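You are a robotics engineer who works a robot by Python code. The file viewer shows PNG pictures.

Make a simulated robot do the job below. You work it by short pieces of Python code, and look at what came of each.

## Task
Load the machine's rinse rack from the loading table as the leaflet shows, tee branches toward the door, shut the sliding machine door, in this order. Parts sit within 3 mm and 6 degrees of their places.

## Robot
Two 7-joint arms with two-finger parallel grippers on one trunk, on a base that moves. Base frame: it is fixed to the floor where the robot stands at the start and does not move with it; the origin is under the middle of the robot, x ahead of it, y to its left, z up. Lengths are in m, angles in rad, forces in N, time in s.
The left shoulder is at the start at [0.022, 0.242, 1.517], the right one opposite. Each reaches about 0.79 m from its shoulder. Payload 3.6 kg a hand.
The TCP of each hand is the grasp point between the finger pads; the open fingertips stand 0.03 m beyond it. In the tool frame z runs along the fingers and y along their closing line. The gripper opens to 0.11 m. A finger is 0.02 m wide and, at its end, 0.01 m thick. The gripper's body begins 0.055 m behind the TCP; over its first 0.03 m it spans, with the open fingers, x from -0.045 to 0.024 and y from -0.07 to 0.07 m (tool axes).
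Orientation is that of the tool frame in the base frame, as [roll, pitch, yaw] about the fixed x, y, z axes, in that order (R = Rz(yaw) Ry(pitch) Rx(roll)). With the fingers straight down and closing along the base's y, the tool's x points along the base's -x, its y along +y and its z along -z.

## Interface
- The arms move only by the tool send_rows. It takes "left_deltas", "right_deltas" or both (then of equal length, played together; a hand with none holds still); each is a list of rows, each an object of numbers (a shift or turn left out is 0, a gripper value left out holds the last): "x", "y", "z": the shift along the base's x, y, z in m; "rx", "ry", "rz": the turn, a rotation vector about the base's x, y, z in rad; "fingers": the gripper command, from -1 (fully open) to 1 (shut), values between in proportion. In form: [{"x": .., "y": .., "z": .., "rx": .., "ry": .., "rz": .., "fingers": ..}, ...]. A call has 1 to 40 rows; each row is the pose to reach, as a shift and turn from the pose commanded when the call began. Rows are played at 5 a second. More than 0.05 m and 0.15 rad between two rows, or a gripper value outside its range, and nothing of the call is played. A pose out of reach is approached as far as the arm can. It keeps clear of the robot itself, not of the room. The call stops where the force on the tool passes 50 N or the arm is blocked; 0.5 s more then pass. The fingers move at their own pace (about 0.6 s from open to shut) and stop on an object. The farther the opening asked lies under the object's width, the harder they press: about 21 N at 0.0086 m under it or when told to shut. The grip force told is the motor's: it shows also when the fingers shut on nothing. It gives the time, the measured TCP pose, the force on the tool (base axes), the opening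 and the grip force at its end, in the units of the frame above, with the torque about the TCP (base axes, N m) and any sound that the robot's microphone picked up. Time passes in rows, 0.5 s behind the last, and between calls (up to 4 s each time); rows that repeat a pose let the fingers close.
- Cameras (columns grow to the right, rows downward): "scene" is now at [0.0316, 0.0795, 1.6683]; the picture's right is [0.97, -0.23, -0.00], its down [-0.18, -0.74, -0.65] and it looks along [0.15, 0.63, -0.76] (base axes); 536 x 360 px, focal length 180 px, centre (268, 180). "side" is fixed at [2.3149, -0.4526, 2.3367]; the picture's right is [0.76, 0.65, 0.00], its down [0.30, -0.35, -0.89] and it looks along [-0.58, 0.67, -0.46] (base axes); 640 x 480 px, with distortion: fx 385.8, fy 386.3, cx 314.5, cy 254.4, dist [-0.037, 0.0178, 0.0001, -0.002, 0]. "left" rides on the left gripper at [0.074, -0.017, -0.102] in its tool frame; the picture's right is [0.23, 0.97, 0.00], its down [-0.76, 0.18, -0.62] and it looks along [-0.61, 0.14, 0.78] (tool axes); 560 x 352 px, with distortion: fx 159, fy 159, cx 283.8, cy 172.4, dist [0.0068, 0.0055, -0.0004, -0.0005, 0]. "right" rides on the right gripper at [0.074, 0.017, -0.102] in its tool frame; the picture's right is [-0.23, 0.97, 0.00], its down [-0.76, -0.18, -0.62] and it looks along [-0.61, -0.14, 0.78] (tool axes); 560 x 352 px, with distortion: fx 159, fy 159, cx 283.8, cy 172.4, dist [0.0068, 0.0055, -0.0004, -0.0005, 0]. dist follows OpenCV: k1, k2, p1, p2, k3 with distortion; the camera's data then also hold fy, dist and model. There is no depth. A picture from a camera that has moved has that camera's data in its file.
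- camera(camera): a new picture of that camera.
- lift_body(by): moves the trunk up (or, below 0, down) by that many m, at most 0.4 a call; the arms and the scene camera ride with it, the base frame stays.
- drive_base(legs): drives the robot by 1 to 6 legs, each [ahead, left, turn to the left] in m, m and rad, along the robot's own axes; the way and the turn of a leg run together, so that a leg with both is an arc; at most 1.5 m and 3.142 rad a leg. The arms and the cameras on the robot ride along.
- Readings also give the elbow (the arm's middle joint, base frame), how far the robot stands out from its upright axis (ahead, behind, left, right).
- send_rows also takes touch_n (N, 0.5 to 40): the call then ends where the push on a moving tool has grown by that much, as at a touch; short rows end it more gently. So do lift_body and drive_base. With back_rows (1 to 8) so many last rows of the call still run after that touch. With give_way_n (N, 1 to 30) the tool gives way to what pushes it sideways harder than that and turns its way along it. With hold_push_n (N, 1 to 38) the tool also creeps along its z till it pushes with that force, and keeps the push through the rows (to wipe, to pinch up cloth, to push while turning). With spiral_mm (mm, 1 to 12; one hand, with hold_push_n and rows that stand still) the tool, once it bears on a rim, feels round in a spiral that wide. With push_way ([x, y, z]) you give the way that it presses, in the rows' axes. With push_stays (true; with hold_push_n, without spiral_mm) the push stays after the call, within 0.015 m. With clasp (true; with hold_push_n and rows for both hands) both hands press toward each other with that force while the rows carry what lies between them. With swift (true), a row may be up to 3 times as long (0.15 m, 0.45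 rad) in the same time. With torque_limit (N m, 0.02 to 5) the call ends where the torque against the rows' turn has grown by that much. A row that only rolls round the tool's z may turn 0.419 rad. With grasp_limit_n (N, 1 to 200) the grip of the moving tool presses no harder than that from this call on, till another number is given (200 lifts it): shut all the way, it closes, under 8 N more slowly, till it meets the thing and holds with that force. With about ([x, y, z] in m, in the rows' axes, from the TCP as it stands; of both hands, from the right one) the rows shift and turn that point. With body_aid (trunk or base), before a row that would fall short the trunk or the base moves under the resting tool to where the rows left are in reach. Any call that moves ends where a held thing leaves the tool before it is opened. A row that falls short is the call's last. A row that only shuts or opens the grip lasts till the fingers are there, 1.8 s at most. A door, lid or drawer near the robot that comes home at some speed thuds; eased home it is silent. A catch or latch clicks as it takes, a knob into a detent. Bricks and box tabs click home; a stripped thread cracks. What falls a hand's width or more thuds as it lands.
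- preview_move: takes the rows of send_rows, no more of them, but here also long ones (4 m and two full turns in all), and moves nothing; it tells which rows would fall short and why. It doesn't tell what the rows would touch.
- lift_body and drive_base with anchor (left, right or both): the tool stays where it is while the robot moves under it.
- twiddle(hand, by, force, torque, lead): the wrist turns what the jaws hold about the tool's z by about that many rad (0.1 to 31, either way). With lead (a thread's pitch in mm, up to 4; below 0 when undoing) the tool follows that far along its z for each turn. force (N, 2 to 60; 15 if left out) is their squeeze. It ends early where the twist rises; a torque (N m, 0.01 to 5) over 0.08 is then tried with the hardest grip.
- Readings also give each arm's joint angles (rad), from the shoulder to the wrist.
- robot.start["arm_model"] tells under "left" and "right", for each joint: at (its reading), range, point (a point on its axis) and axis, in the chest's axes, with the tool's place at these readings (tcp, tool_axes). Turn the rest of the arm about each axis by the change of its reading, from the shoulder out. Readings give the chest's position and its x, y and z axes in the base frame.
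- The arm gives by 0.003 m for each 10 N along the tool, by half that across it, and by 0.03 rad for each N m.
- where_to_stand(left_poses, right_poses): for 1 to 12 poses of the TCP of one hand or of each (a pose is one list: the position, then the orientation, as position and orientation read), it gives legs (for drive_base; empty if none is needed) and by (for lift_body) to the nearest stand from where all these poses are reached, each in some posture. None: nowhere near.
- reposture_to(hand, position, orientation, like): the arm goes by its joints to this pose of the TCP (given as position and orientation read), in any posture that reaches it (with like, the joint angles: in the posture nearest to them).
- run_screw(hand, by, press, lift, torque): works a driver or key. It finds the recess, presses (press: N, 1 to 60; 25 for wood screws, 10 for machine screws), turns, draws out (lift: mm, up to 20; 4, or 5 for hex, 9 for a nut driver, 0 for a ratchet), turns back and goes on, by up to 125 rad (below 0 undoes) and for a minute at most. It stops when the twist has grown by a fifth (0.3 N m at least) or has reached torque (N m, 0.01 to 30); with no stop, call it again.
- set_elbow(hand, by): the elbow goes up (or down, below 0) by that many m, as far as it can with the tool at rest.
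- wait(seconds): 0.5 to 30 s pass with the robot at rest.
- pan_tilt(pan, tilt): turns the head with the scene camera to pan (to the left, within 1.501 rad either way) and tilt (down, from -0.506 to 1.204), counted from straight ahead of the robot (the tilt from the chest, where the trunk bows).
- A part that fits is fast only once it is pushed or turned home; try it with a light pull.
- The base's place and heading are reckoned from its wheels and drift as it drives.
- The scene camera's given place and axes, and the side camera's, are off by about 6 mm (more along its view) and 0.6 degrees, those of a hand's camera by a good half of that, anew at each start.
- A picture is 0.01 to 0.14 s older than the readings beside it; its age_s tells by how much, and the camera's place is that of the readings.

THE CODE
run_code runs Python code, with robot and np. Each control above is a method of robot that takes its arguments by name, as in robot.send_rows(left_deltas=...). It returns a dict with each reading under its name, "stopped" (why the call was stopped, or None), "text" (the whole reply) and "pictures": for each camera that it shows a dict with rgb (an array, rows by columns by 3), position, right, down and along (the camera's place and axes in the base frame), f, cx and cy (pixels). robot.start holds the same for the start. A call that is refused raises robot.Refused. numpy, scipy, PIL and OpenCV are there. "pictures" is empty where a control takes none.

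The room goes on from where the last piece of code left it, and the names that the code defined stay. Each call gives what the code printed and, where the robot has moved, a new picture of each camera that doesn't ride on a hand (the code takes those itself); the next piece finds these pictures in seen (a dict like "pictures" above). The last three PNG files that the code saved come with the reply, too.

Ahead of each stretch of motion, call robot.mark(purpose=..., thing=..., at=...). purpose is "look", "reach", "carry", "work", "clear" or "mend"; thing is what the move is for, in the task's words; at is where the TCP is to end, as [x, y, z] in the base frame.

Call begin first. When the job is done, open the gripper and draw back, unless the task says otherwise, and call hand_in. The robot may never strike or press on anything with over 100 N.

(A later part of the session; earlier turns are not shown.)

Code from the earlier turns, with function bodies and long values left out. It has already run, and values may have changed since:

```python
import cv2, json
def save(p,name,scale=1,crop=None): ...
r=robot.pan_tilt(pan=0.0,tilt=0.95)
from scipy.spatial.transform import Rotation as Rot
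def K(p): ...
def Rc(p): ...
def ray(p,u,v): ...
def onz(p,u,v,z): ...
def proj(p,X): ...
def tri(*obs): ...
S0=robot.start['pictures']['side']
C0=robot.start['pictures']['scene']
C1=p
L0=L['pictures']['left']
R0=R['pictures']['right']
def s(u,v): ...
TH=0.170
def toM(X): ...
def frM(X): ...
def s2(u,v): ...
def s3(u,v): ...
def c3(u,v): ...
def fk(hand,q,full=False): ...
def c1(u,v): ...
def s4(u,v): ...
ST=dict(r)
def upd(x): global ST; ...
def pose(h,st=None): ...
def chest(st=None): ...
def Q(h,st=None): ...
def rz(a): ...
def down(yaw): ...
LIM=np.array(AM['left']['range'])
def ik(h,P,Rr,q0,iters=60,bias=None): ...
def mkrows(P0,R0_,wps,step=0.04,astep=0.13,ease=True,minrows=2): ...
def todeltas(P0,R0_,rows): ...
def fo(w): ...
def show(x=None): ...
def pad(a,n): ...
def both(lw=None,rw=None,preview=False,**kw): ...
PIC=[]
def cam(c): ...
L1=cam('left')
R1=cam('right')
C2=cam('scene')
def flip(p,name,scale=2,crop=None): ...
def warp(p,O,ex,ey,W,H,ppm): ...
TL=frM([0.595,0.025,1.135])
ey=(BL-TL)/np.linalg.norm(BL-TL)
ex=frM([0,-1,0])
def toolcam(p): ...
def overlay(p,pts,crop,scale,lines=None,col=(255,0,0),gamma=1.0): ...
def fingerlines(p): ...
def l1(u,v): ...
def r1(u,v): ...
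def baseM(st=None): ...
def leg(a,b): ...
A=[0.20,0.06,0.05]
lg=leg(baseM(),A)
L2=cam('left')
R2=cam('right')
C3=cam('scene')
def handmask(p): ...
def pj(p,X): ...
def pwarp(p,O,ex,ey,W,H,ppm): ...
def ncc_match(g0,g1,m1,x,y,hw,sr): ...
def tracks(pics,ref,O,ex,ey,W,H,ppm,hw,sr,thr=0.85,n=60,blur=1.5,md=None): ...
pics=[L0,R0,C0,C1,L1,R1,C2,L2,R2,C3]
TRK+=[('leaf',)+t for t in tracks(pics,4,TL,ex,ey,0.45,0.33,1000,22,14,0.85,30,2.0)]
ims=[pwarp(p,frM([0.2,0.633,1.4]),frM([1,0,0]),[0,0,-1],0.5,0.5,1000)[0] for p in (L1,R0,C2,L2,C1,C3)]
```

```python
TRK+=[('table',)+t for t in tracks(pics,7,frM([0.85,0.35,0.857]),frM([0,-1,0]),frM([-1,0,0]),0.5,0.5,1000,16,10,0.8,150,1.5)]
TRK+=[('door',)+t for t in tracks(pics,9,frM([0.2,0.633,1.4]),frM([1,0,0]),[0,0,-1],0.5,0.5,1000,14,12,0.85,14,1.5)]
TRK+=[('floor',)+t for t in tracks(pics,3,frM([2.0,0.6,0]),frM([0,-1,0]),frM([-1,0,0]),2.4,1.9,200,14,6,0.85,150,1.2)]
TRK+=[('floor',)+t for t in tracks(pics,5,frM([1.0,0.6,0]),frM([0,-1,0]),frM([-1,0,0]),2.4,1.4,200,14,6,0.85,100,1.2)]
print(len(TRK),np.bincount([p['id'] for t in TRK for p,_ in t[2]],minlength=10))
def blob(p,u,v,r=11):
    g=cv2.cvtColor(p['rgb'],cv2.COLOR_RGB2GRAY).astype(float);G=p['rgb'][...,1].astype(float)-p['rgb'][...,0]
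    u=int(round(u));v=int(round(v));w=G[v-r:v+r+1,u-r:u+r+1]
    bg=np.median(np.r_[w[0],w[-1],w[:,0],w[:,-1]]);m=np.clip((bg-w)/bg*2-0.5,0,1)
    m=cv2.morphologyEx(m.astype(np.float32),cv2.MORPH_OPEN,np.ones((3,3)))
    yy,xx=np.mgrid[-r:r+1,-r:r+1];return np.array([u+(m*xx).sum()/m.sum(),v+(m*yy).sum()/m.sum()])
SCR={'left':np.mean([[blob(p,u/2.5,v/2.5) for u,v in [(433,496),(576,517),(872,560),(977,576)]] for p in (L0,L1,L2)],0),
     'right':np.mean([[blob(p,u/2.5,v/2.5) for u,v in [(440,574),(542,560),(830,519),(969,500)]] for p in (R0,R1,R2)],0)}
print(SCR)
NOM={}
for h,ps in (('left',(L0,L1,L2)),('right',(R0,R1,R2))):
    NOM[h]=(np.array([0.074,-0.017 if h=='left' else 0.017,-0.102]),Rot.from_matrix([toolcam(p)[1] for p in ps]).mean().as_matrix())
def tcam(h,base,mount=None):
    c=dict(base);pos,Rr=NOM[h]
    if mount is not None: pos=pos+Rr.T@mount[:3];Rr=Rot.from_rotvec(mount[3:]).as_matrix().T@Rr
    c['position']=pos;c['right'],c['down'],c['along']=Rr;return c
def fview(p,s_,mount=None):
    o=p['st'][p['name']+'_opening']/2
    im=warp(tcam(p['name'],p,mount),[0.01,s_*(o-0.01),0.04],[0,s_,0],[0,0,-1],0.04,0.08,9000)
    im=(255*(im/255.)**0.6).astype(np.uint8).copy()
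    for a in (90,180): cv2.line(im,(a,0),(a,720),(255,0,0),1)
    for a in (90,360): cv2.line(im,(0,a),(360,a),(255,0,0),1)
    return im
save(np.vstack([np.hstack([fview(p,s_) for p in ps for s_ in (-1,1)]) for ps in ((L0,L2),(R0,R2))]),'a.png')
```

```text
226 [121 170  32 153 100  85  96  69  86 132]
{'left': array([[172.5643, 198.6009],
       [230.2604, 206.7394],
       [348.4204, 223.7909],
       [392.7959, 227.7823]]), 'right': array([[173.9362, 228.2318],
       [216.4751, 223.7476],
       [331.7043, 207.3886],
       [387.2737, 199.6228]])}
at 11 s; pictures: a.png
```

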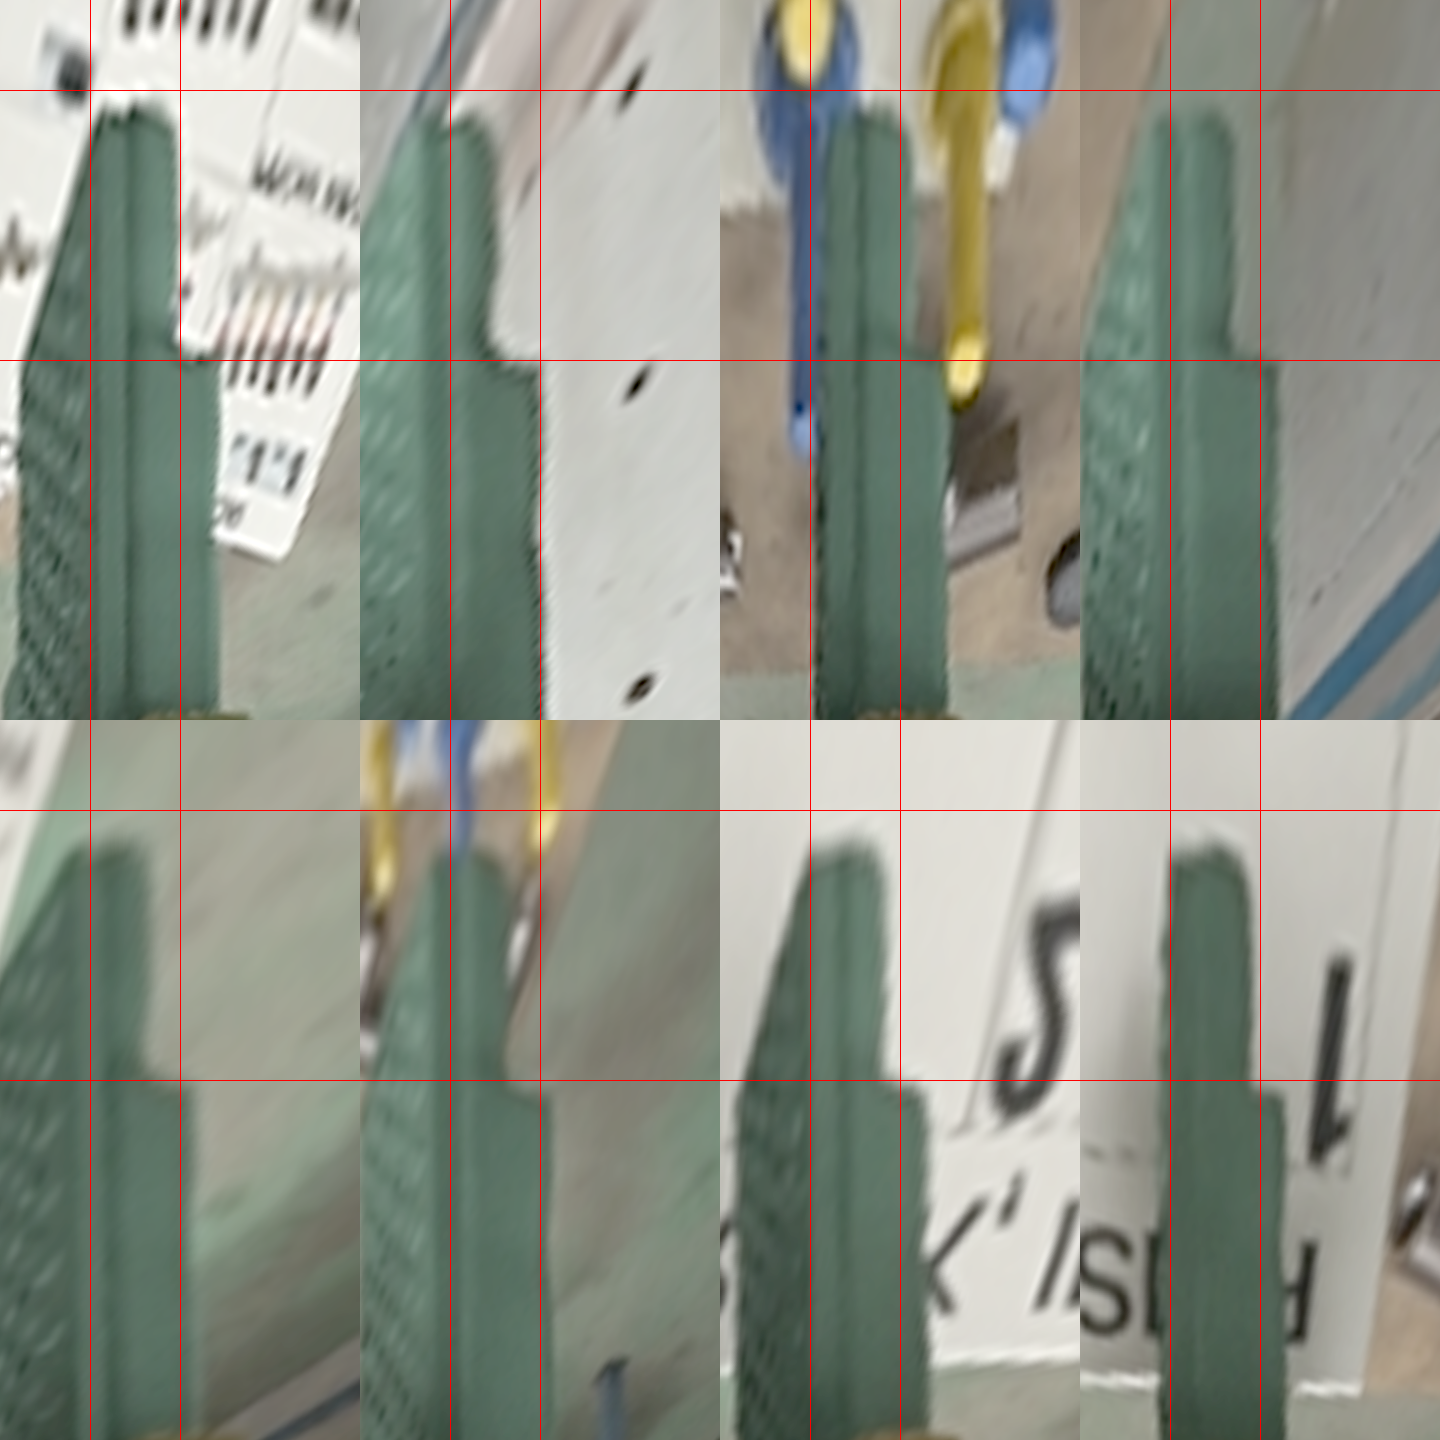

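```python
FOBS=[]
for p,s_,(a,b) in [(L0,-1,(218,352)),(L0,1,(180,368)),(L2,-1,(228,358)),(L2,1,(198,360)),(R0,-1,(192,368)),(R0,1,(191,378)),(R2,-1,(206,368)),(R2,1,(204,376))]:
    o=p['st'][p['name']+'_opening']/2
    X=np.array([0.01,s_*(o-0.01+a/9000),0.04-b/9000]);FOBS.append((p,s_,o,pj(tcam(p['name'],p),X)[0][0]))
def rawcam(p):
    """camera pose, mean of the told camera pose and the TCP reading"""
    pos=np.array(p['position'],float);Rr=Rot.from_matrix(Rc(p)).as_matrix()
    if p['name'] in NOM:
        P,Rt=pose(p['name'],p['st']);pos=(pos+P+Rt@NOM[p['name']][0])/2
        Rr=Rot.from_matrix([Rr,NOM[p['name']][1]@Rt.T]).mean().as_matrix()
    return pos,Rr
def adj(p,mount,noise=None,drift=None):
    if 'raw' not in p: p['raw']=rawcam(p)
    pos,Rr=p['raw'];m=mount if noise is None else mount+noise
    pos=pos+Rr.T@m[:3];Rr=Rot.from_rotvec(m[3:]).as_matrix().T@Rr
    if drift is not None:
        b=np.r_[p['st']['robot x, y, heading'][:2],0];D=rz(drift[2]);pos=D@(pos-b)+b+np.r_[drift[:2],0];Rr=Rr@D.T
    c=dict(p);c['position']=pos;c['right'],c['down'],c['along']=Rr;return c
CI={'left':0,'right':1,'scene':2}
def BA(pics,TRK,nst,x0=None,verbose=True,sig=0.35):
    n=len(pics);N=len(TRK);idx={id(p):k for k,p in enumerate(pics)}
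    obs=[(idx[id(p)],j,uv) for j,t in enumerate(TRK) for p,uv in t[2] if id(p) in idx]
    oi=np.array([o[0] for o in obs]);oj=np.array([o[1] for o in obs]);ouv=np.array([o[2] for o in obs])
    ng=18+6*n+3*nst+7
    X0=np.array([t[1] for t in TRK]);kind=np.array([t[0] for t in TRK])
    def res_g(g):
        M=g[:18].reshape(3,6);Nz=g[18:18+6*n].reshape(n,6);D=g[18+6*n:18+6*n+3*nst].reshape(nst,3);e=g[-7:]
        r_=[(M/np.array([[.002]*3+[.004]*3]*2+[[.004]*3+[.007]*3])).ravel(),(Nz/np.array([.0005]*3+[.001]*3)).ravel(),(D/np.array([[1e-5]*3]+[[.02,.02,.03]]*(nst-1))).ravel()]
        for h in ('left','right'):
            c=tcam(h,L0 if h=='left' else R0,M[CI[h]])
            S=np.array([[0.024+e[0],y,-0.06+e[1]] for y in (-0.057-e[2],-0.026-e[3],0.026+e[3],0.057+e[2])])
            r_.append(((pj(c,S)[0]-SCR[h])/np.array([[1.5],[.5],[.5],[1.5]])).ravel())
        for p,s_,o,uv in FOBS:
            r_.append((pj(tcam(p['name'],p,M[CI[p['name']]]),[0.009+e[4],s_*(o+0.013+e[5]),e[6]])[0][0]-uv)/0.7)
        r_.append(e/np.array([.002,.02,.02,.02,.001,.005,.0015]))
        return np.concatenate(r_)
    def cams(g):
        M=g[:18].reshape(3,6);Nz=g[18:18+6*n].reshape(n,6);D=g[18+6*n:18+6*n+3*nst].reshape(nst,3)
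        return [adj(p,M[CI[p['name']]],Nz[k],D[p['stn']]) for k,p in enumerate(pics)]
    def res_o(cs,X):
        r_=np.zeros((len(obs),2))
        for k,c in enumerate(cs):
            m=oi==k
            if m.any(): r_[m]=pj(c,X[oj[m]])[0]-ouv[m]
        return r_
    g=np.zeros(ng);X=X0.copy()
    from scipy.sparse import coo_matrix,vstack as spv,diags
    from scipy.sparse.linalg import spsolve
    for it in range(12):
        cs=cams(g);r0=res_o(cs,X);e=np.linalg.norm(r0,axis=1);c_=max(0.6,4*0.6**it);w=1/np.sqrt(1+(e/c_)**4)/sig
        rg=res_g(g);Jg=np.zeros((len(rg),ng));Jo=np.zeros((2*len(obs),ng))
        for k in range(ng):
            gg=g.copy();gg[k]+=1e-6;Jg[:,k]=(res_g(gg)-rg)/1e-6
            if k<ng-7: Jo[:,k]=((res_o(cams(gg),X)-r0)*w[:,None]).ravel()/1e-6
        rows=[];cols=[];vals=[]
        for a in range(3):
            XX=X.copy();XX[:,a]+=1e-6;d=(res_o(cs,XX)-r0)*w[:,None]/1e-6
            for b in range(2): rows+=list(2*np.arange(len(obs))+b);cols+=list(3*oj+a);vals+=list(d[:,b])
        JX=coo_matrix((vals,(rows,cols)),shape=(2*len(obs),3*N))
        from scipy.sparse import hstack as sph,csr_matrix
        wx=np.ones((N,3))/0.05;wx[kind=='floor',2]=1/0.003
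        J=spv([sph([csr_matrix(Jo),JX]),sph([csr_matrix(Jg),csr_matrix((len(rg),3*N))]),sph([csr_matrix((3*N,ng)),diags(wx.ravel())])]).tocsr()
        rr=np.r_[(r0*w[:,None]).ravel(),rg,((X-X0)*wx).ravel()]
        H=(J.T@J).tocsc();d=spsolve(H,-J.T@rr);g+=d[:ng];X+=d[ng:].reshape(N,3)
    e=np.linalg.norm(res_o(cams(g),X),axis=1)
    sd=np.sqrt(np.diag(np.linalg.inv(H.toarray())))[:18].reshape(3,6)
    if verbose:
        print('median px',np.median(e),'inl',(e<1).mean());print('mount mm/mrad\n',g[:18].reshape(3,6)*1000,'\nsd\n',sd*1000)
        print('drift',g[18+6*n:18+6*n+3*nst].reshape(nst,3)*1000,'grip',g[-7:]*1000,'noise rms',np.std(g[18:18+6*n].reshape(n,6),0)*1000)
        print('grip res',np.round(res_g(g)[18+6*n+3*nst:],1))
    return g,X,cams(g),e,oj
g,X,cs,e,oj=BA(pics,TRK,2)
MOUNT={k:g[:18].reshape(3,6)[v].copy() for k,v in CI.items()}
kind=np.array([t[0] for t in TRK]);cnt=np.bincount(oj[e<0.7],minlength=len(TRK))
print('table z',np.round(X[(kind=='table')&(cnt>=4),2],4))
print('door',toM(X[(kind=='door')&(cnt>=4)]))
```

```text
median px 0.08306081769425164 inl 0.9712643678160919
mount mm/mrad
 [[ 0.7753  0.3094 -0.6107  0.8325  4.7586 -2.3413]
 [ 0.3741 -0.1216 -2.3896  4.2533  0.0945 -2.6724]
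 [-0.3111  4.7278 -2.3315  3.6912  2.0583 -0.0386]] 
sd
 [[0.2565 0.7794 0.9213 1.0728 1.2439 1.2307]
 [0.2623 0.7832 0.9229 1.1002 1.2064 1.2387]
 [0.5421 0.9674 0.9998 1.0813 1.154  1.2043]]
drift [[ 0.     -0.     -0.    ]
 [-1.5019 -0.3732  3.5325]] grip [ -1.5442  -2.8453 -11.3042  -1.0727  -0.0136   1.2013   1.756 ] noise rms [0.1916 0.2166 0.3361 0.482  0.4027 0.3355]
grip res [-0.4 -0.3  0.4 -0.5  0.6 -0.3 -1.1  1.4  0.4  1.2  0.1  0.2 -0.1 -0.   0.3 -0.1 -1.1  0.4  0.5 -0.3  0.5  0.2 -0.5  0.2 -0.2  0.2 -0.8 -0.3  0.   0.3 -0.1
 -0.3 -0.8 -0.1 -0.6 -0.1 -0.   0.2  1.2]
table z [0.8714 0.8606 0.8765 0.8775 0.878  0.8742 0.8745 0.877  0.8731 0.8616 0.8736 0.8608 0.8565 0.8649 0.8805 0.8592 0.8755 0.8726 0.8663 0.8707 0.8589 0.8718
 0.8591 0.8631 0.859  0.8713 0.8591 0.8573 0.8571 0.8753 0.8575]
door [[0.5937 0.6299 1.0355]
 [0.4896 0.6297 1.0282]
 [0.3849 0.6303 1.0268]
 [0.6184 0.6313 0.9912]
 [0.5697 0.6309 0.9968]
 [0.5921 0.6327 0.9906]
 [0.6581 0.6315 0.9866]]
at 11 s; pictures: none, as the robot has not moved
```

```python
def cal(p): return adj(p,MOUNT[p['name']])
def circ(c,r,n=24,ax=(0,0,1)):
    ax=np.array(ax,float);ax/=np.linalg.norm(ax);a=np.cross(ax,[1,0,0.01]);a/=np.linalg.norm(a);b=np.cross(ax,a);t=np.linspace(0,2*np.pi,n+1)
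    return np.array(c)+r*(np.outer(np.cos(t),a)+np.outer(np.sin(t),b))
save(overlay(cal(L2),None,(220,85,320,175),12),'a.png');save(overlay(cal(R2),None,(350,60,500,150),10),'b.png');save(overlay(cal(C3),None,(200,175,270,230),16),'c.png')
```

```text
at 11 s; pictures: a.png, b.png, c.png
```

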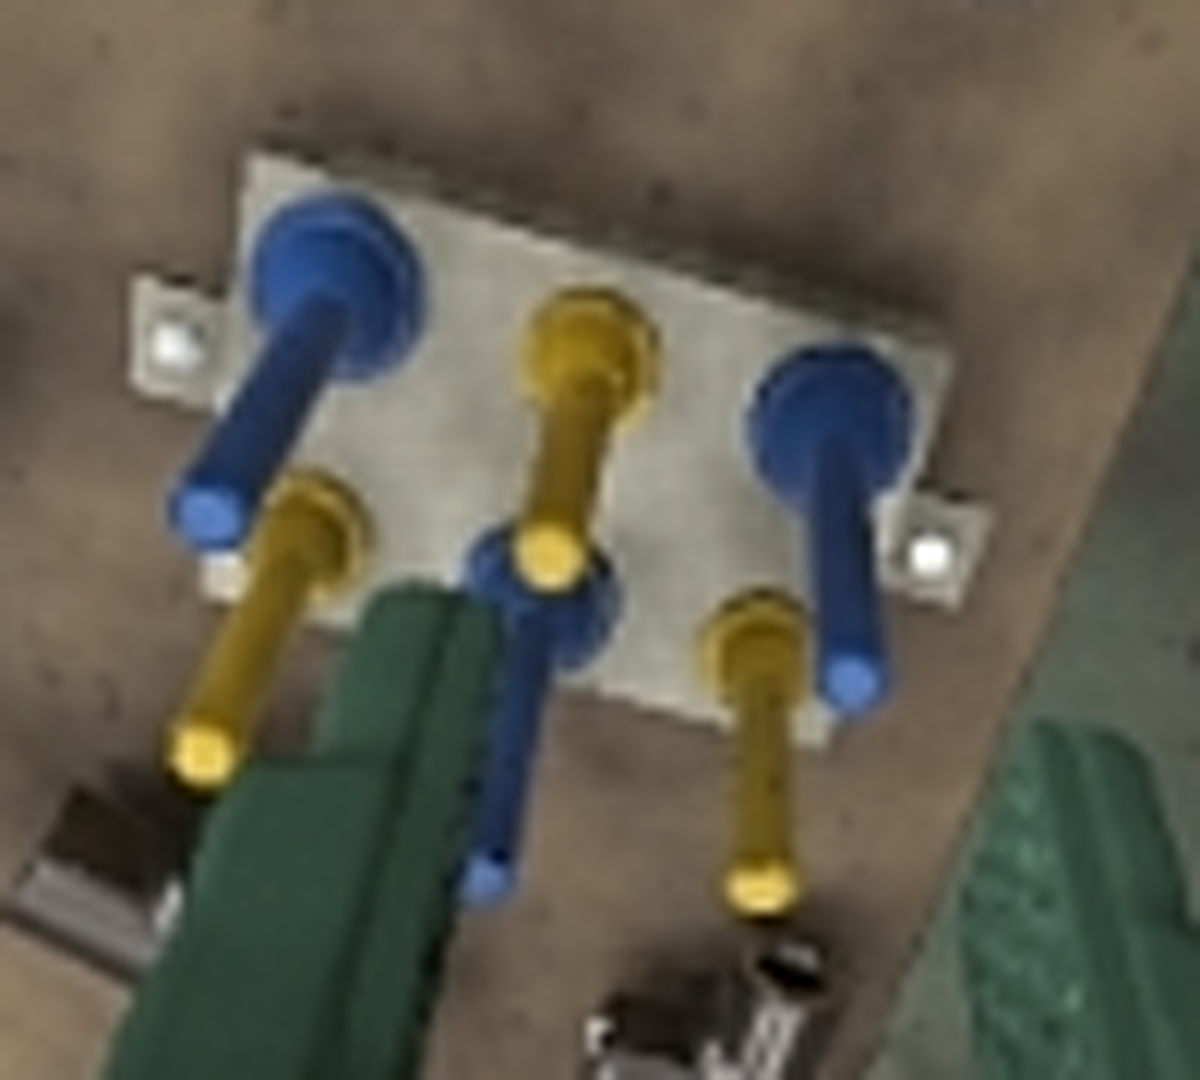

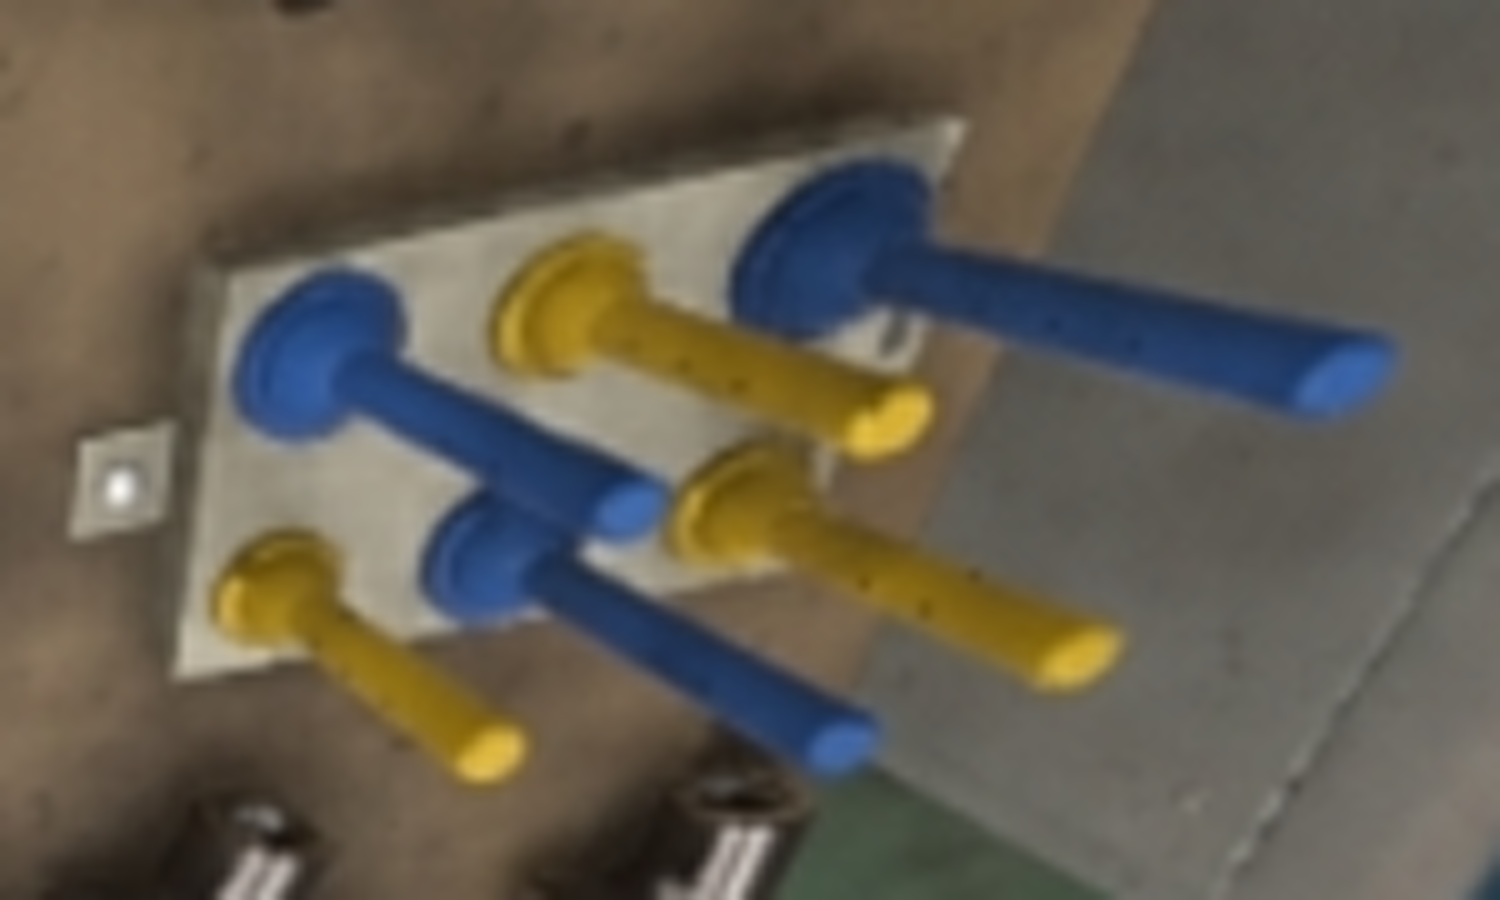

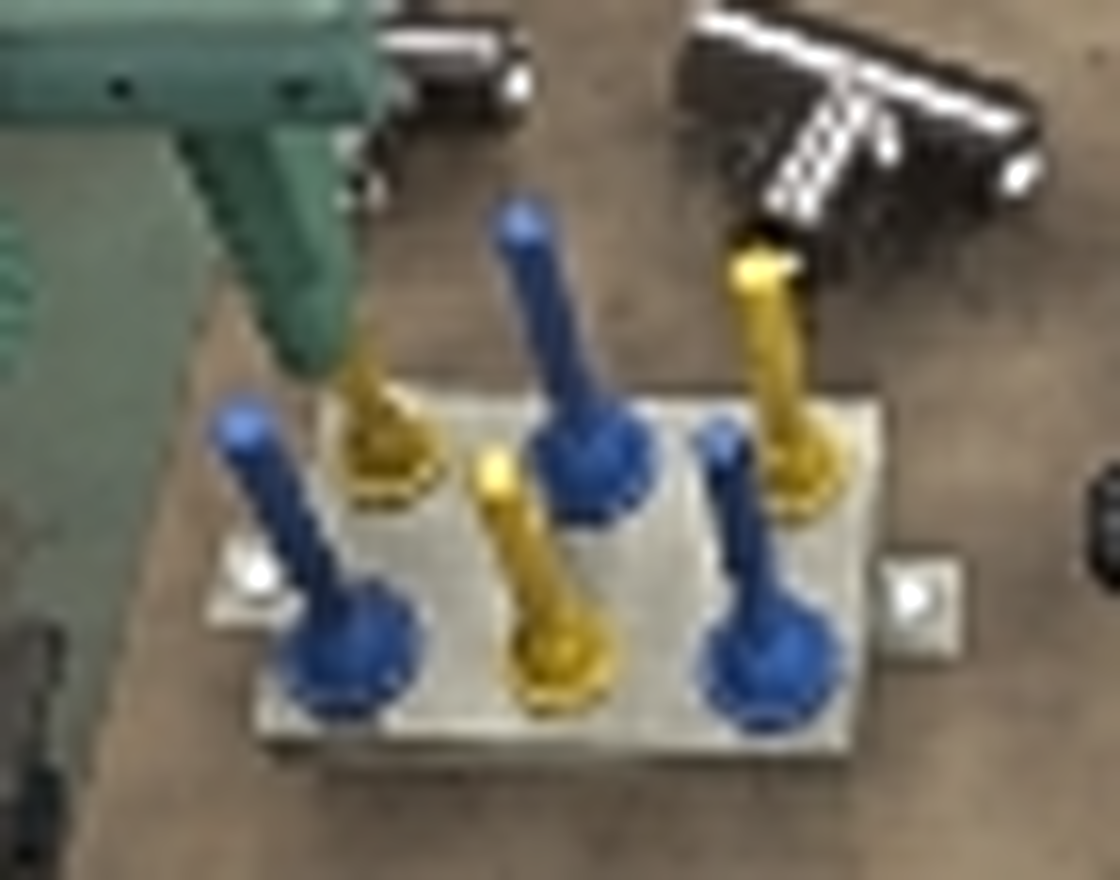

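```python
def px(p,crop,s,u,v): return (cal(p),crop[0]+(u+0.5)/s-0.5,crop[1]+(v+0.5)/s-0.5)
a=lambda u,v:px(L2,(220,85),12,u,v);b=lambda u,v:px(R2,(350,60),10,u,v);c=lambda u,v:px(C3,(200,175),16,u,v)
PEG={}
for n,o in dict(BnR=[a(211,518),b(628,509),c(722,442)],Yn=[a(550,554),b(890,421),c(496,472)],BnL=[a(853,682),b(1345,375),c(243,428)],
               YfR=[a(204,755),b(491,753),c(757,268)],Bf=[a(485,882),b(842,741),c(522,224)],YfL=[a(761,889),b(1080,657)]).items():
    X,e=tri(*o);PEG[n]=toM(X);print(n,toM(X),e,toM(tri(*o[:2])[0]))
for n,o in dict(nR=[a(250,155),b(228,278),c(853,748)],nL=[a(953,350),b(967,120),c(255,732)],fR=[a(197,592),b(173,681),c(885,402)],scr=[a(176,345),b(120,487),c(912,597)]).items():
    X,e=tri(*o);print(n,toM(X),e)
ls=[]
for n,P in PEG.items():
    ls+=[circ(frM(P),0.005),circ(frM([P[0],P[1],0.879]),0.016 if n[0]=='B' else 0.0125)]
save(overlay(cal(L2),None,(220,85,320,175),12,ls),'a.png');save(overlay(cal(R2),None,(350,60,500,150),10,ls),'b.png')
```

```text
BnR [0.5842 0.1554 0.9857] [0.0003, 0.0003, 0.0] [0.5842 0.1554 0.9857]
Yn [0.5841 0.2055 0.9691] [0.0002, 0.0002, 0.0002] [0.5841 0.2056 0.969 ]
BnL [0.5837 0.2558 0.9861] [0.0006, 0.0002, 0.0008] [0.584  0.2564 0.9859]
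YfR [0.6364 0.1554 0.9695] [0.0002, 0.0003, 0.0005] [0.6362 0.1554 0.9693]
Bf [0.6368 0.2062 0.9853] [0.0012, 0.0007, 0.0009] [0.6372 0.2068 0.9852]
YfL [0.6361 0.2556 0.9701] [0.0002, 0.0002] [0.6361 0.2556 0.9701]
nR [0.5655 0.135  0.873 ] [0.0005, 0.0004, 0.0009]
nL [0.5632 0.2746 0.8756] [0.0005, 0.0009, 0.0005]
fR [0.6561 0.1342 0.8769] [0.0006, 0.0003, 0.0005]
scr [0.6106 0.1231 0.8608] [0.0008, 0.0007, 0.0011]
at 11 s; pictures: a.png, b.png
```

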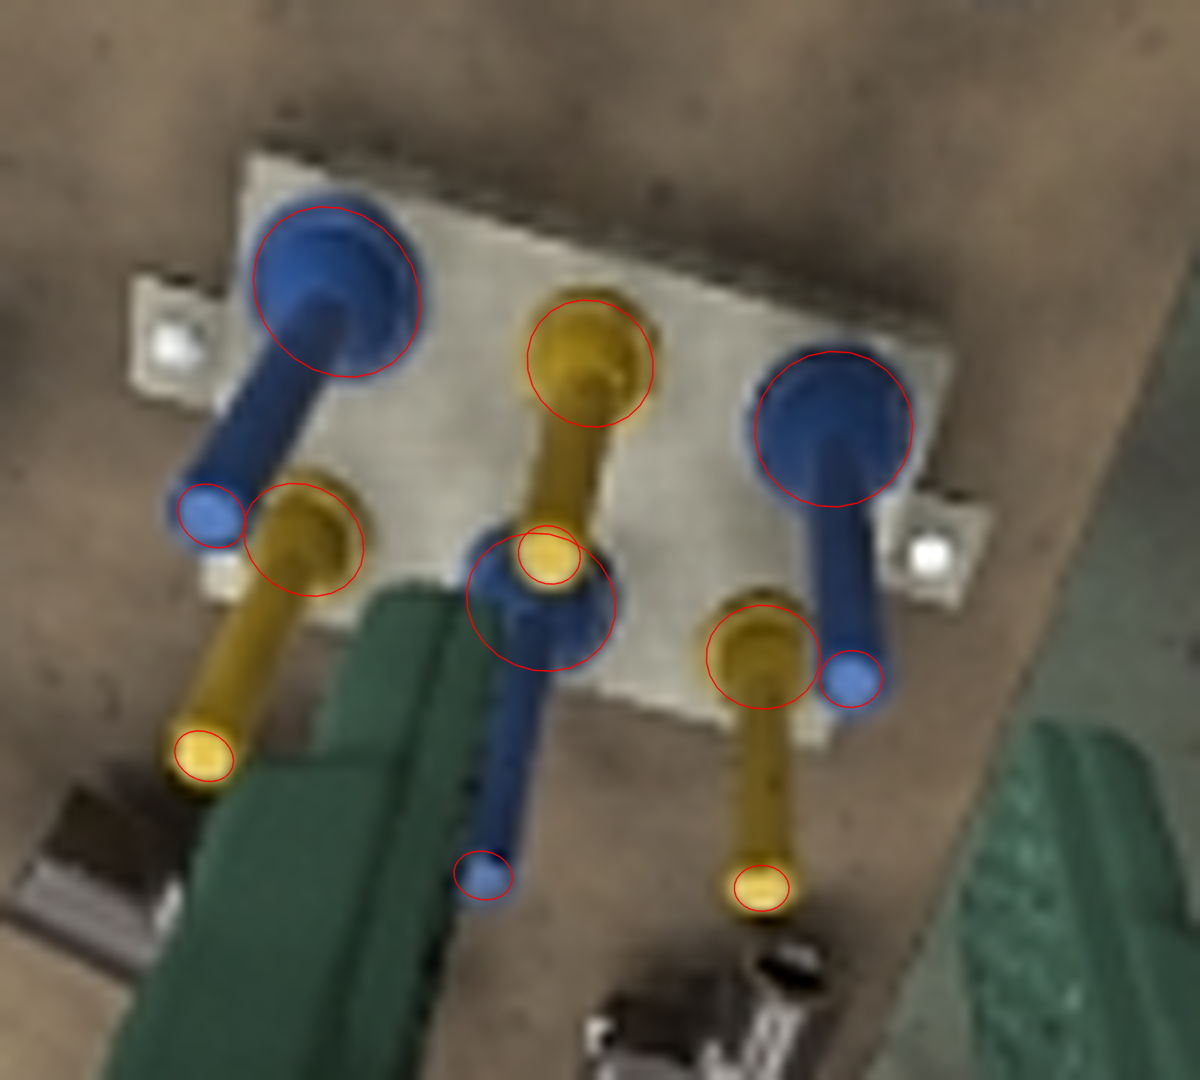

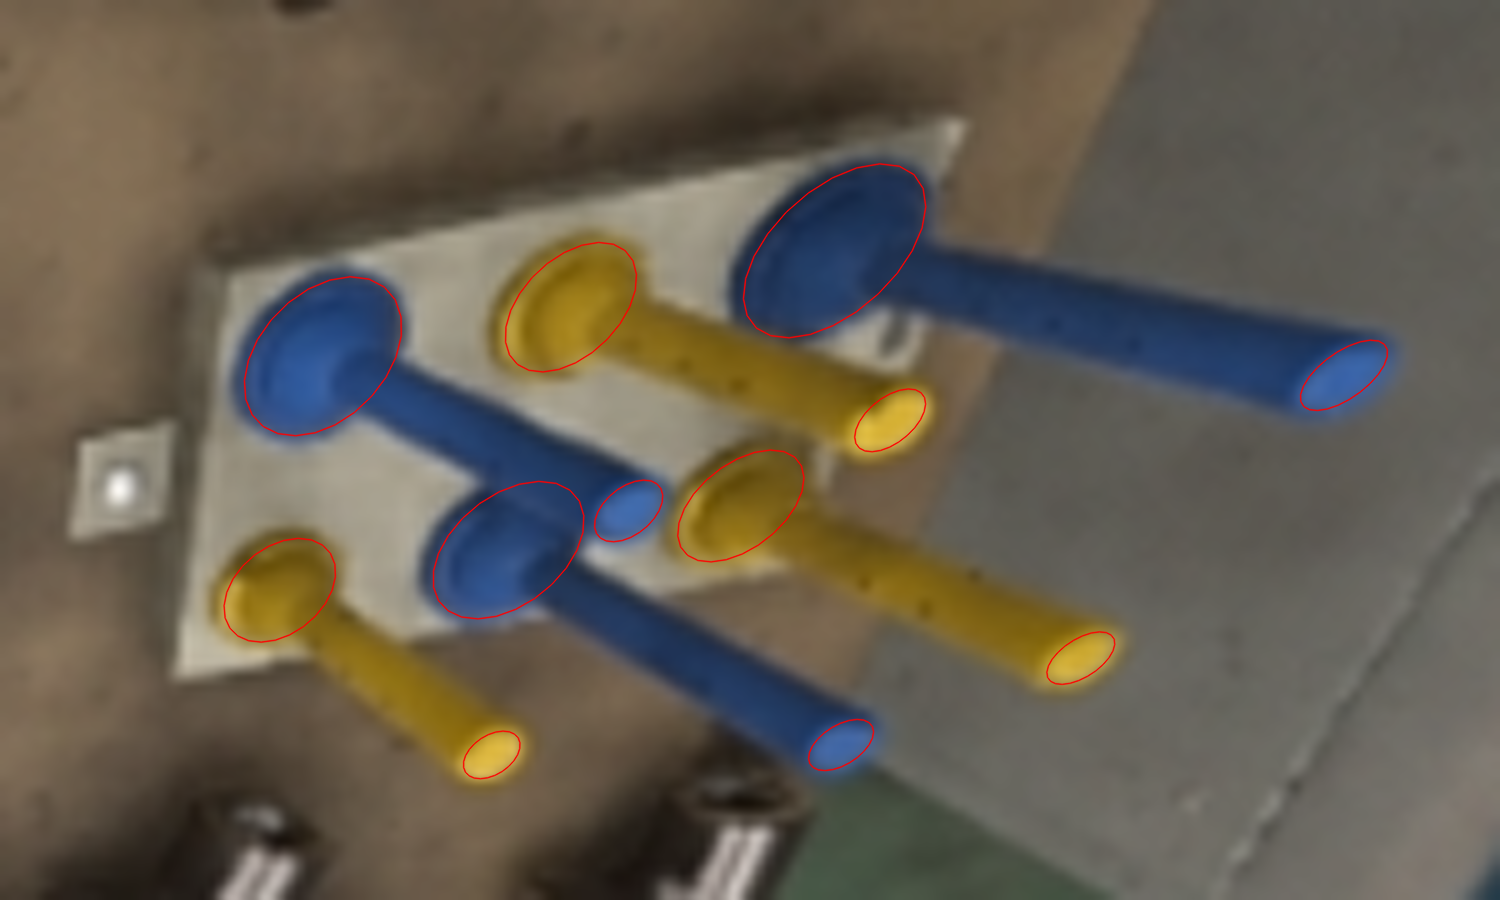

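```python
def pose(h,st=None):
    st=st or ST
    if h+'_best' in st: return st[h+'_best']
    return np.array(st[h+'_position'],float),Rot.from_euler('xyz',st[h+'_orientation']).as_matrix()
def cam(c):
    x=robot.camera(camera=c);p=dict(x['pictures'][c]);p['name']=c
    p['st']={k:v for k,v in ST.items() if not k.endswith('_best') and k!='pictures'};PIC.append(p)
    if c in NOM:
        pos,Rr=p['raw']=rawcam(p);Rt=Rr.T@NOM[c][1];ST[c+'_best']=(pos-Rt@NOM[c][0],Rt)
    return p
# world (M) = drift(odometry)
DR=np.zeros(3)   # odometry-M -> world-M : rotate by DR[2], shift DR[:2]
def W(X): return toM(X)@rz(DR[2]).T+np.r_[DR[:2],0]
def B(X): return frM((np.array(X,float)-np.r_[DR[:2],0])@rz(DR[2]))
def WR(Rr): return rz(DR[2]-TH)@Rr
def BR(Rr): return rz(TH-DR[2])@Rr
def baseW(st=None):
    b=(st or ST)['robot x, y, heading'];m=W([b[0],b[1],0]);return np.array([m[0],m[1],b[2]-TH+DR[2]])
def box(lo,hi,Rr=None,O=None): return (np.array(lo,float),np.array(hi,float),Rr,O)
la=np.arctan2(0.152,0.269);RL=Rot.from_euler('y',la).as_matrix()
ENV={'door':box([0.05,0.628,0.9],[1.0,0.70,2.2]),'handle':box([0.105,0.56,1.35],[0.15,0.63,1.65]),'sill':box([-0.5,0.585,0],[0.95,0.70,0.905]),
     'post':box([-1.4,0.66,0],[-0.445,0.72,2.2]),'fittings':box([0.76,0.55,1.15],[0.9,0.65,1.56]),'table':box([0.385,-0.435,0.82],[0.835,0.317,0.858]),
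     'leaflet':box([-0.003,-0.41,0],[0.006,0.016,0.312],RL,np.array([0.44,0,0.858])),'ribs':box([0.5,-0.34,0.858],[0.6,-0.06,0.96])}
def sdf(bx,X):
    lo,hi,Rr,O=bx
    if Rr is not None: X=(X-O)@Rr
    d=np.maximum(lo-X,X-hi);return np.linalg.norm(np.maximum(d,0),axis=1)+np.minimum(d.max(1),0)
def grid(xs,ys,zs): return np.array([[x,y,z] for x in xs for y in ys for z in zs],float)
def handpts(h,op=0.04):
    sg=-1 if h=='left' else 1
    return np.vstack([grid(np.linspace(-0.045,0.024,4),np.linspace(-0.07,0.07,8),[-0.055,-0.085,-0.115]),grid([0.062,0.10],[sg*0.017-0.025,sg*0.017+0.025],[-0.09,-0.135]),
        grid([-0.01,0.01],[-op/2-0.01,op/2+0.01,-op/2,op/2],[0.03,0.015]),grid([-0.01,0.01],[-op/2-0.015,op/2+0.015],[0,-0.03])])
def armpts(h,q,cP,cR,op=0.04):
    P,Rr,pts,axs=fk(h,q,True);sh,el,wr=pts[1],pts[3],pts[5];t=np.linspace(0,1,8)[:,None]
    hp=P+handpts(h,op)@Rr.T
    X=np.vstack([sh+t*(el-sh),el+t*(wr-el),[wr,wr+Rr[:,2]*0.055],hp]);r_=np.r_[np.full(8,0.06),np.linspace(0.06,0.042,8),0.06,0.048,np.zeros(len(hp))]
    nm=['upper']*8+['fore']*8+['wrist']*2+['hand']*len(hp)
    return cP+X@cR.T,r_,nm
def clear(X,r_,nm,skip=()):
    out=[]
    for k,bx in ENV.items():
        if k in skip: continue
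        d=sdf(bx,X)-r_;i=d.argmin();out.append((round(float(d[i]),3),k,nm[i]))
    return sorted(out)
def chestW(st=None):
    cP,cR=chest(st);return W(cP),WR(cR)
def sim(h,wps,q=None,ch=None,start=None,op=0.04,verbose=True):
    """wps in world frame"""
    cP,cR=ch or chestW();q=Q(h) if q is None else q
    P0,R0_=start or (lambda a:(cP+cR@a[0],cR@a[1]))(fk(h,q))
    worst={};emax=0;qs=[]
    for P,Rr,f in mkrows(P0,R0_,wps):
        q,e=ik(h,cR.T@(P-cP),cR.T@Rr,q);emax=max(emax,e);qs.append(q)
        for d,k,n in clear(*armpts(h,q,cP,cR,op)):
            if k not in worst or d<worst[k][0]: worst[k]=(d,k,n)
    qs=np.array(qs);mg=np.minimum(qs-LIM[:,0],LIM[:,1]-qs).min(0)
    if verbose: print(h,'rows',len(qs),'err',round(emax,4),'q',np.round(q,2),'limit margin',np.round(mg.min(),2),'J',mg.argmin()+1,sorted(worst.values())[:3])
    return q
def wpB(wps): return None if wps is None else [(B(w[0]),BR(w[1]))+tuple(w[2:]) for w in wps]
def go(lw=None,rw=None,check=True,**kw):
    if check:
        mk={k:kw[k] for k in ('step','astep','ease','minrows') if k in kw}
        t=both(wpB(lw),wpB(rw),preview=True,**mk)
        if not t.startswith('every row'): raise RuntimeError(t)
    x=both(wpB(lw),wpB(rw),**kw);show();return x
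def show(x=None):
    x=x or ST
    if x.get('stopped'): print('STOPPED:',x['stopped'])
    for h in ('left','right'):
        print(h,W(x[h+'_position']),'F',np.round(WR(np.eye(3))@x[h+'_ft_force'],1),'T',np.round(WR(np.eye(3))@x[h+'_moment'],2),'open',x[h+'_opening'],x[h+'_grip_force'],'q',np.round(x[h+'_joint angles'],2),'elb',np.round(W(x[h+'_elbow']),3))
    print('base',baseW(x),'chest z',x['chest position'][2],'t',x['clock'])
    known=('clock','left_','right_','trunk','robot x','stands','chest','head','left joints','right joints')
    ex=[l for l in x['text'].split('\n') if not l.startswith(known)]
    if ex: print('NOTE',ex)
def mark(pu,th,X): robot.mark(purpose=pu,thing=th,at=[float(v) for v in B(X)])
def V(*a): return np.array(a,float)
D0=down(0.0)
pL=V(0.584,0.256,0.96);pR=V(0.584,0.1555,0.96);up=V(0,0,1)
q=sim('left',[(pL+0.07*up,D0),(pL,D0)]);q=sim('left',[(pL+0.06*up,D0),(V(0.64,0.33,1.13),D0)],q=q)
q=sim('right',[(V(0.55,0.1,1.12),D0),(pR+0.07*up,D0),(pR,D0)])
L2=cam('left')
mark('reach','blue peg',pL)
go(lw=[(pL+0.09*up+V(-0.005,0,0),D0,fo(0.032)),(pL+0.068*up,D0,fo(0.032))])
L3=cam('left')
ls=[]
for n,P in PEG.items(): ls+=[circ(B(P),0.005),circ(B([P[0],P[1],0.879]),0.016 if n[0]=='B' else 0.0125)]
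save(overlay(cal(L3),None,(180,50,380,220),6,ls),'a.png');print(W(pose('left')[0]))
```

```text
left rows 7 err 0.0 q [ 1.33  0.65 -1.94  1.78 -2.29  1.31 -2.3 ] limit margin 0.32 J 4 [(0.061, 'door', 'upper'), (0.072, 'table', 'hand'), (0.159, 'leaflet', 'hand')]
left rows 7 err 0.0 q [ 1.73  0.85 -1.88  1.79 -2.01  1.6  -2.72] limit margin 0.28 J 7 [(0.038, 'door', 'upper'), (0.093, 'table', 'hand'), (0.168, 'fittings', 'hand')]
right rows 10 err 0.0 q [ 1.35 -0.13 -2.    1.23 -2.07  1.33 -2.03] limit margin 0.27 J 2 [(0.024, 'leaflet', 'hand'), (0.072, 'table', 'hand'), (0.156, 'ribs', 'hand')]
left [0.5827 0.2566 1.0309] F [ 0.8  0.1 -0.1] T [-0.01  0.01  0.  ] open 0.0322 0.1 q [ 1.48  0.71 -1.92  1.92 -2.22  1.43 -2.33] elb [0.467 0.498 1.325]
right [ 0.536 -0.054  1.16 ] F [0.3 0.1 1.1] T [ 0.03 -0.01  0.  ] open 0.04 0.0 q [ 1.85  0.64 -1.92  2.22 -1.98  1.55 -2.06] elb [ 0.512 -0.33   1.423]
base [0.2    0.0647 0.039 ] chest z 1.3707 t 12.4
[0.5826 0.2561 1.0294]
at 12 s; pictures: scene, side, a.png
```

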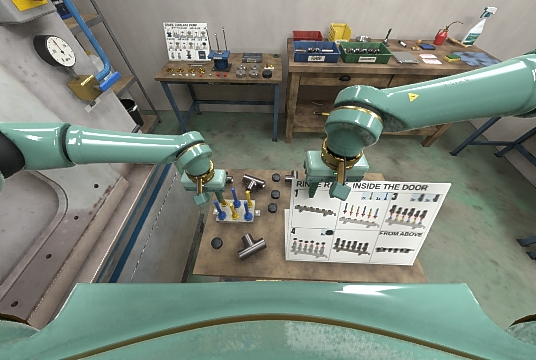

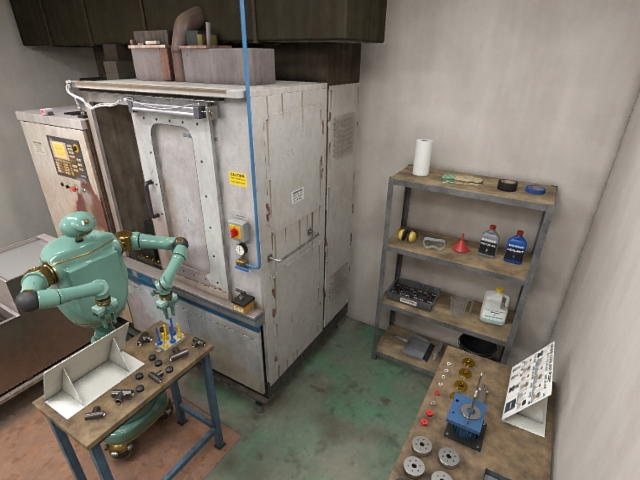

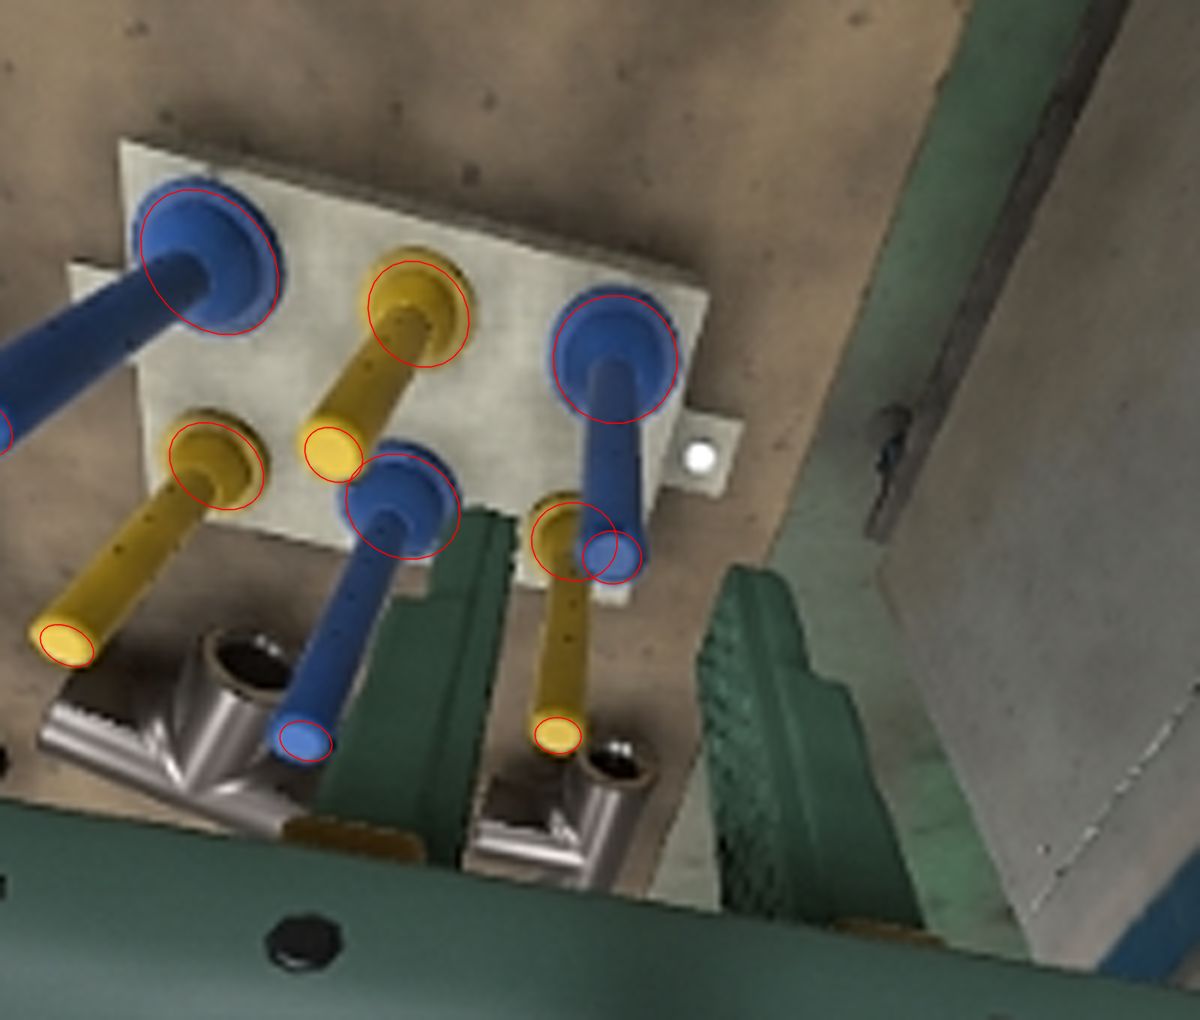

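```python
def send(rows,check=False,**kw):
    """rows: dict hand -> list of (Pw,Rw,f)"""
    n=max(len(v) for v in rows.values());d={}
    for h,v in rows.items(): d[h+'_deltas']=todeltas(*pose(h),wpB(pad(v,n)))
    if check:
        t=robot.preview_move(**d)['text']
        if not t.startswith('every row'): raise RuntimeError(t)
    x=upd(robot.send_rows(**d,**kw));show();return x
def poseW(h):
    P,Rr=pose(h);return W(P),WR(Rr)
def path(h,wps,**k): return mkrows(*poseW(h),wps,**k)
def grip(h,P,Rr,pre=(),step=0.03,**kw):
    rows=path(h,list(pre)+[(P,Rr)],step=step)
    return send({h:rows+[(P,Rr,None),(P,Rr,1.0)]},check=True,**kw)
grip('left',pL,D0)
L4=cam('left');print(poseW('left')[0],Rot.from_matrix(poseW('left')[1]@D0.T).as_rotvec())
save(overlay(cal(L4),None,(180,20,380,220),5,ls),'a.png')
```

```text
left [0.5855 0.2557 0.9614] F [ 0.8 -0.9 -0.1] T [ 0.01 -0.01 -0.01] open 0.0111 20.7 q [ 1.34  0.65 -1.95  1.77 -2.29  1.3  -2.29] elb [0.468 0.482 1.287]
right [ 0.5361 -0.054   1.1598] F [ 0.3 -0.9 -0.6] T [-0.02  0.01  0.05] open 0.04 0.0 q [ 1.85  0.64 -1.92  2.22 -1.98  1.55 -2.06] elb [ 0.512 -0.33   1.423]
base [0.2    0.0647 0.039 ] chest z 1.3707 t 14.4
[0.585  0.2553 0.9608] [ 0.0005 -0.0005  0.    ]
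at 14 s; pictures: scene, side, a.png
```

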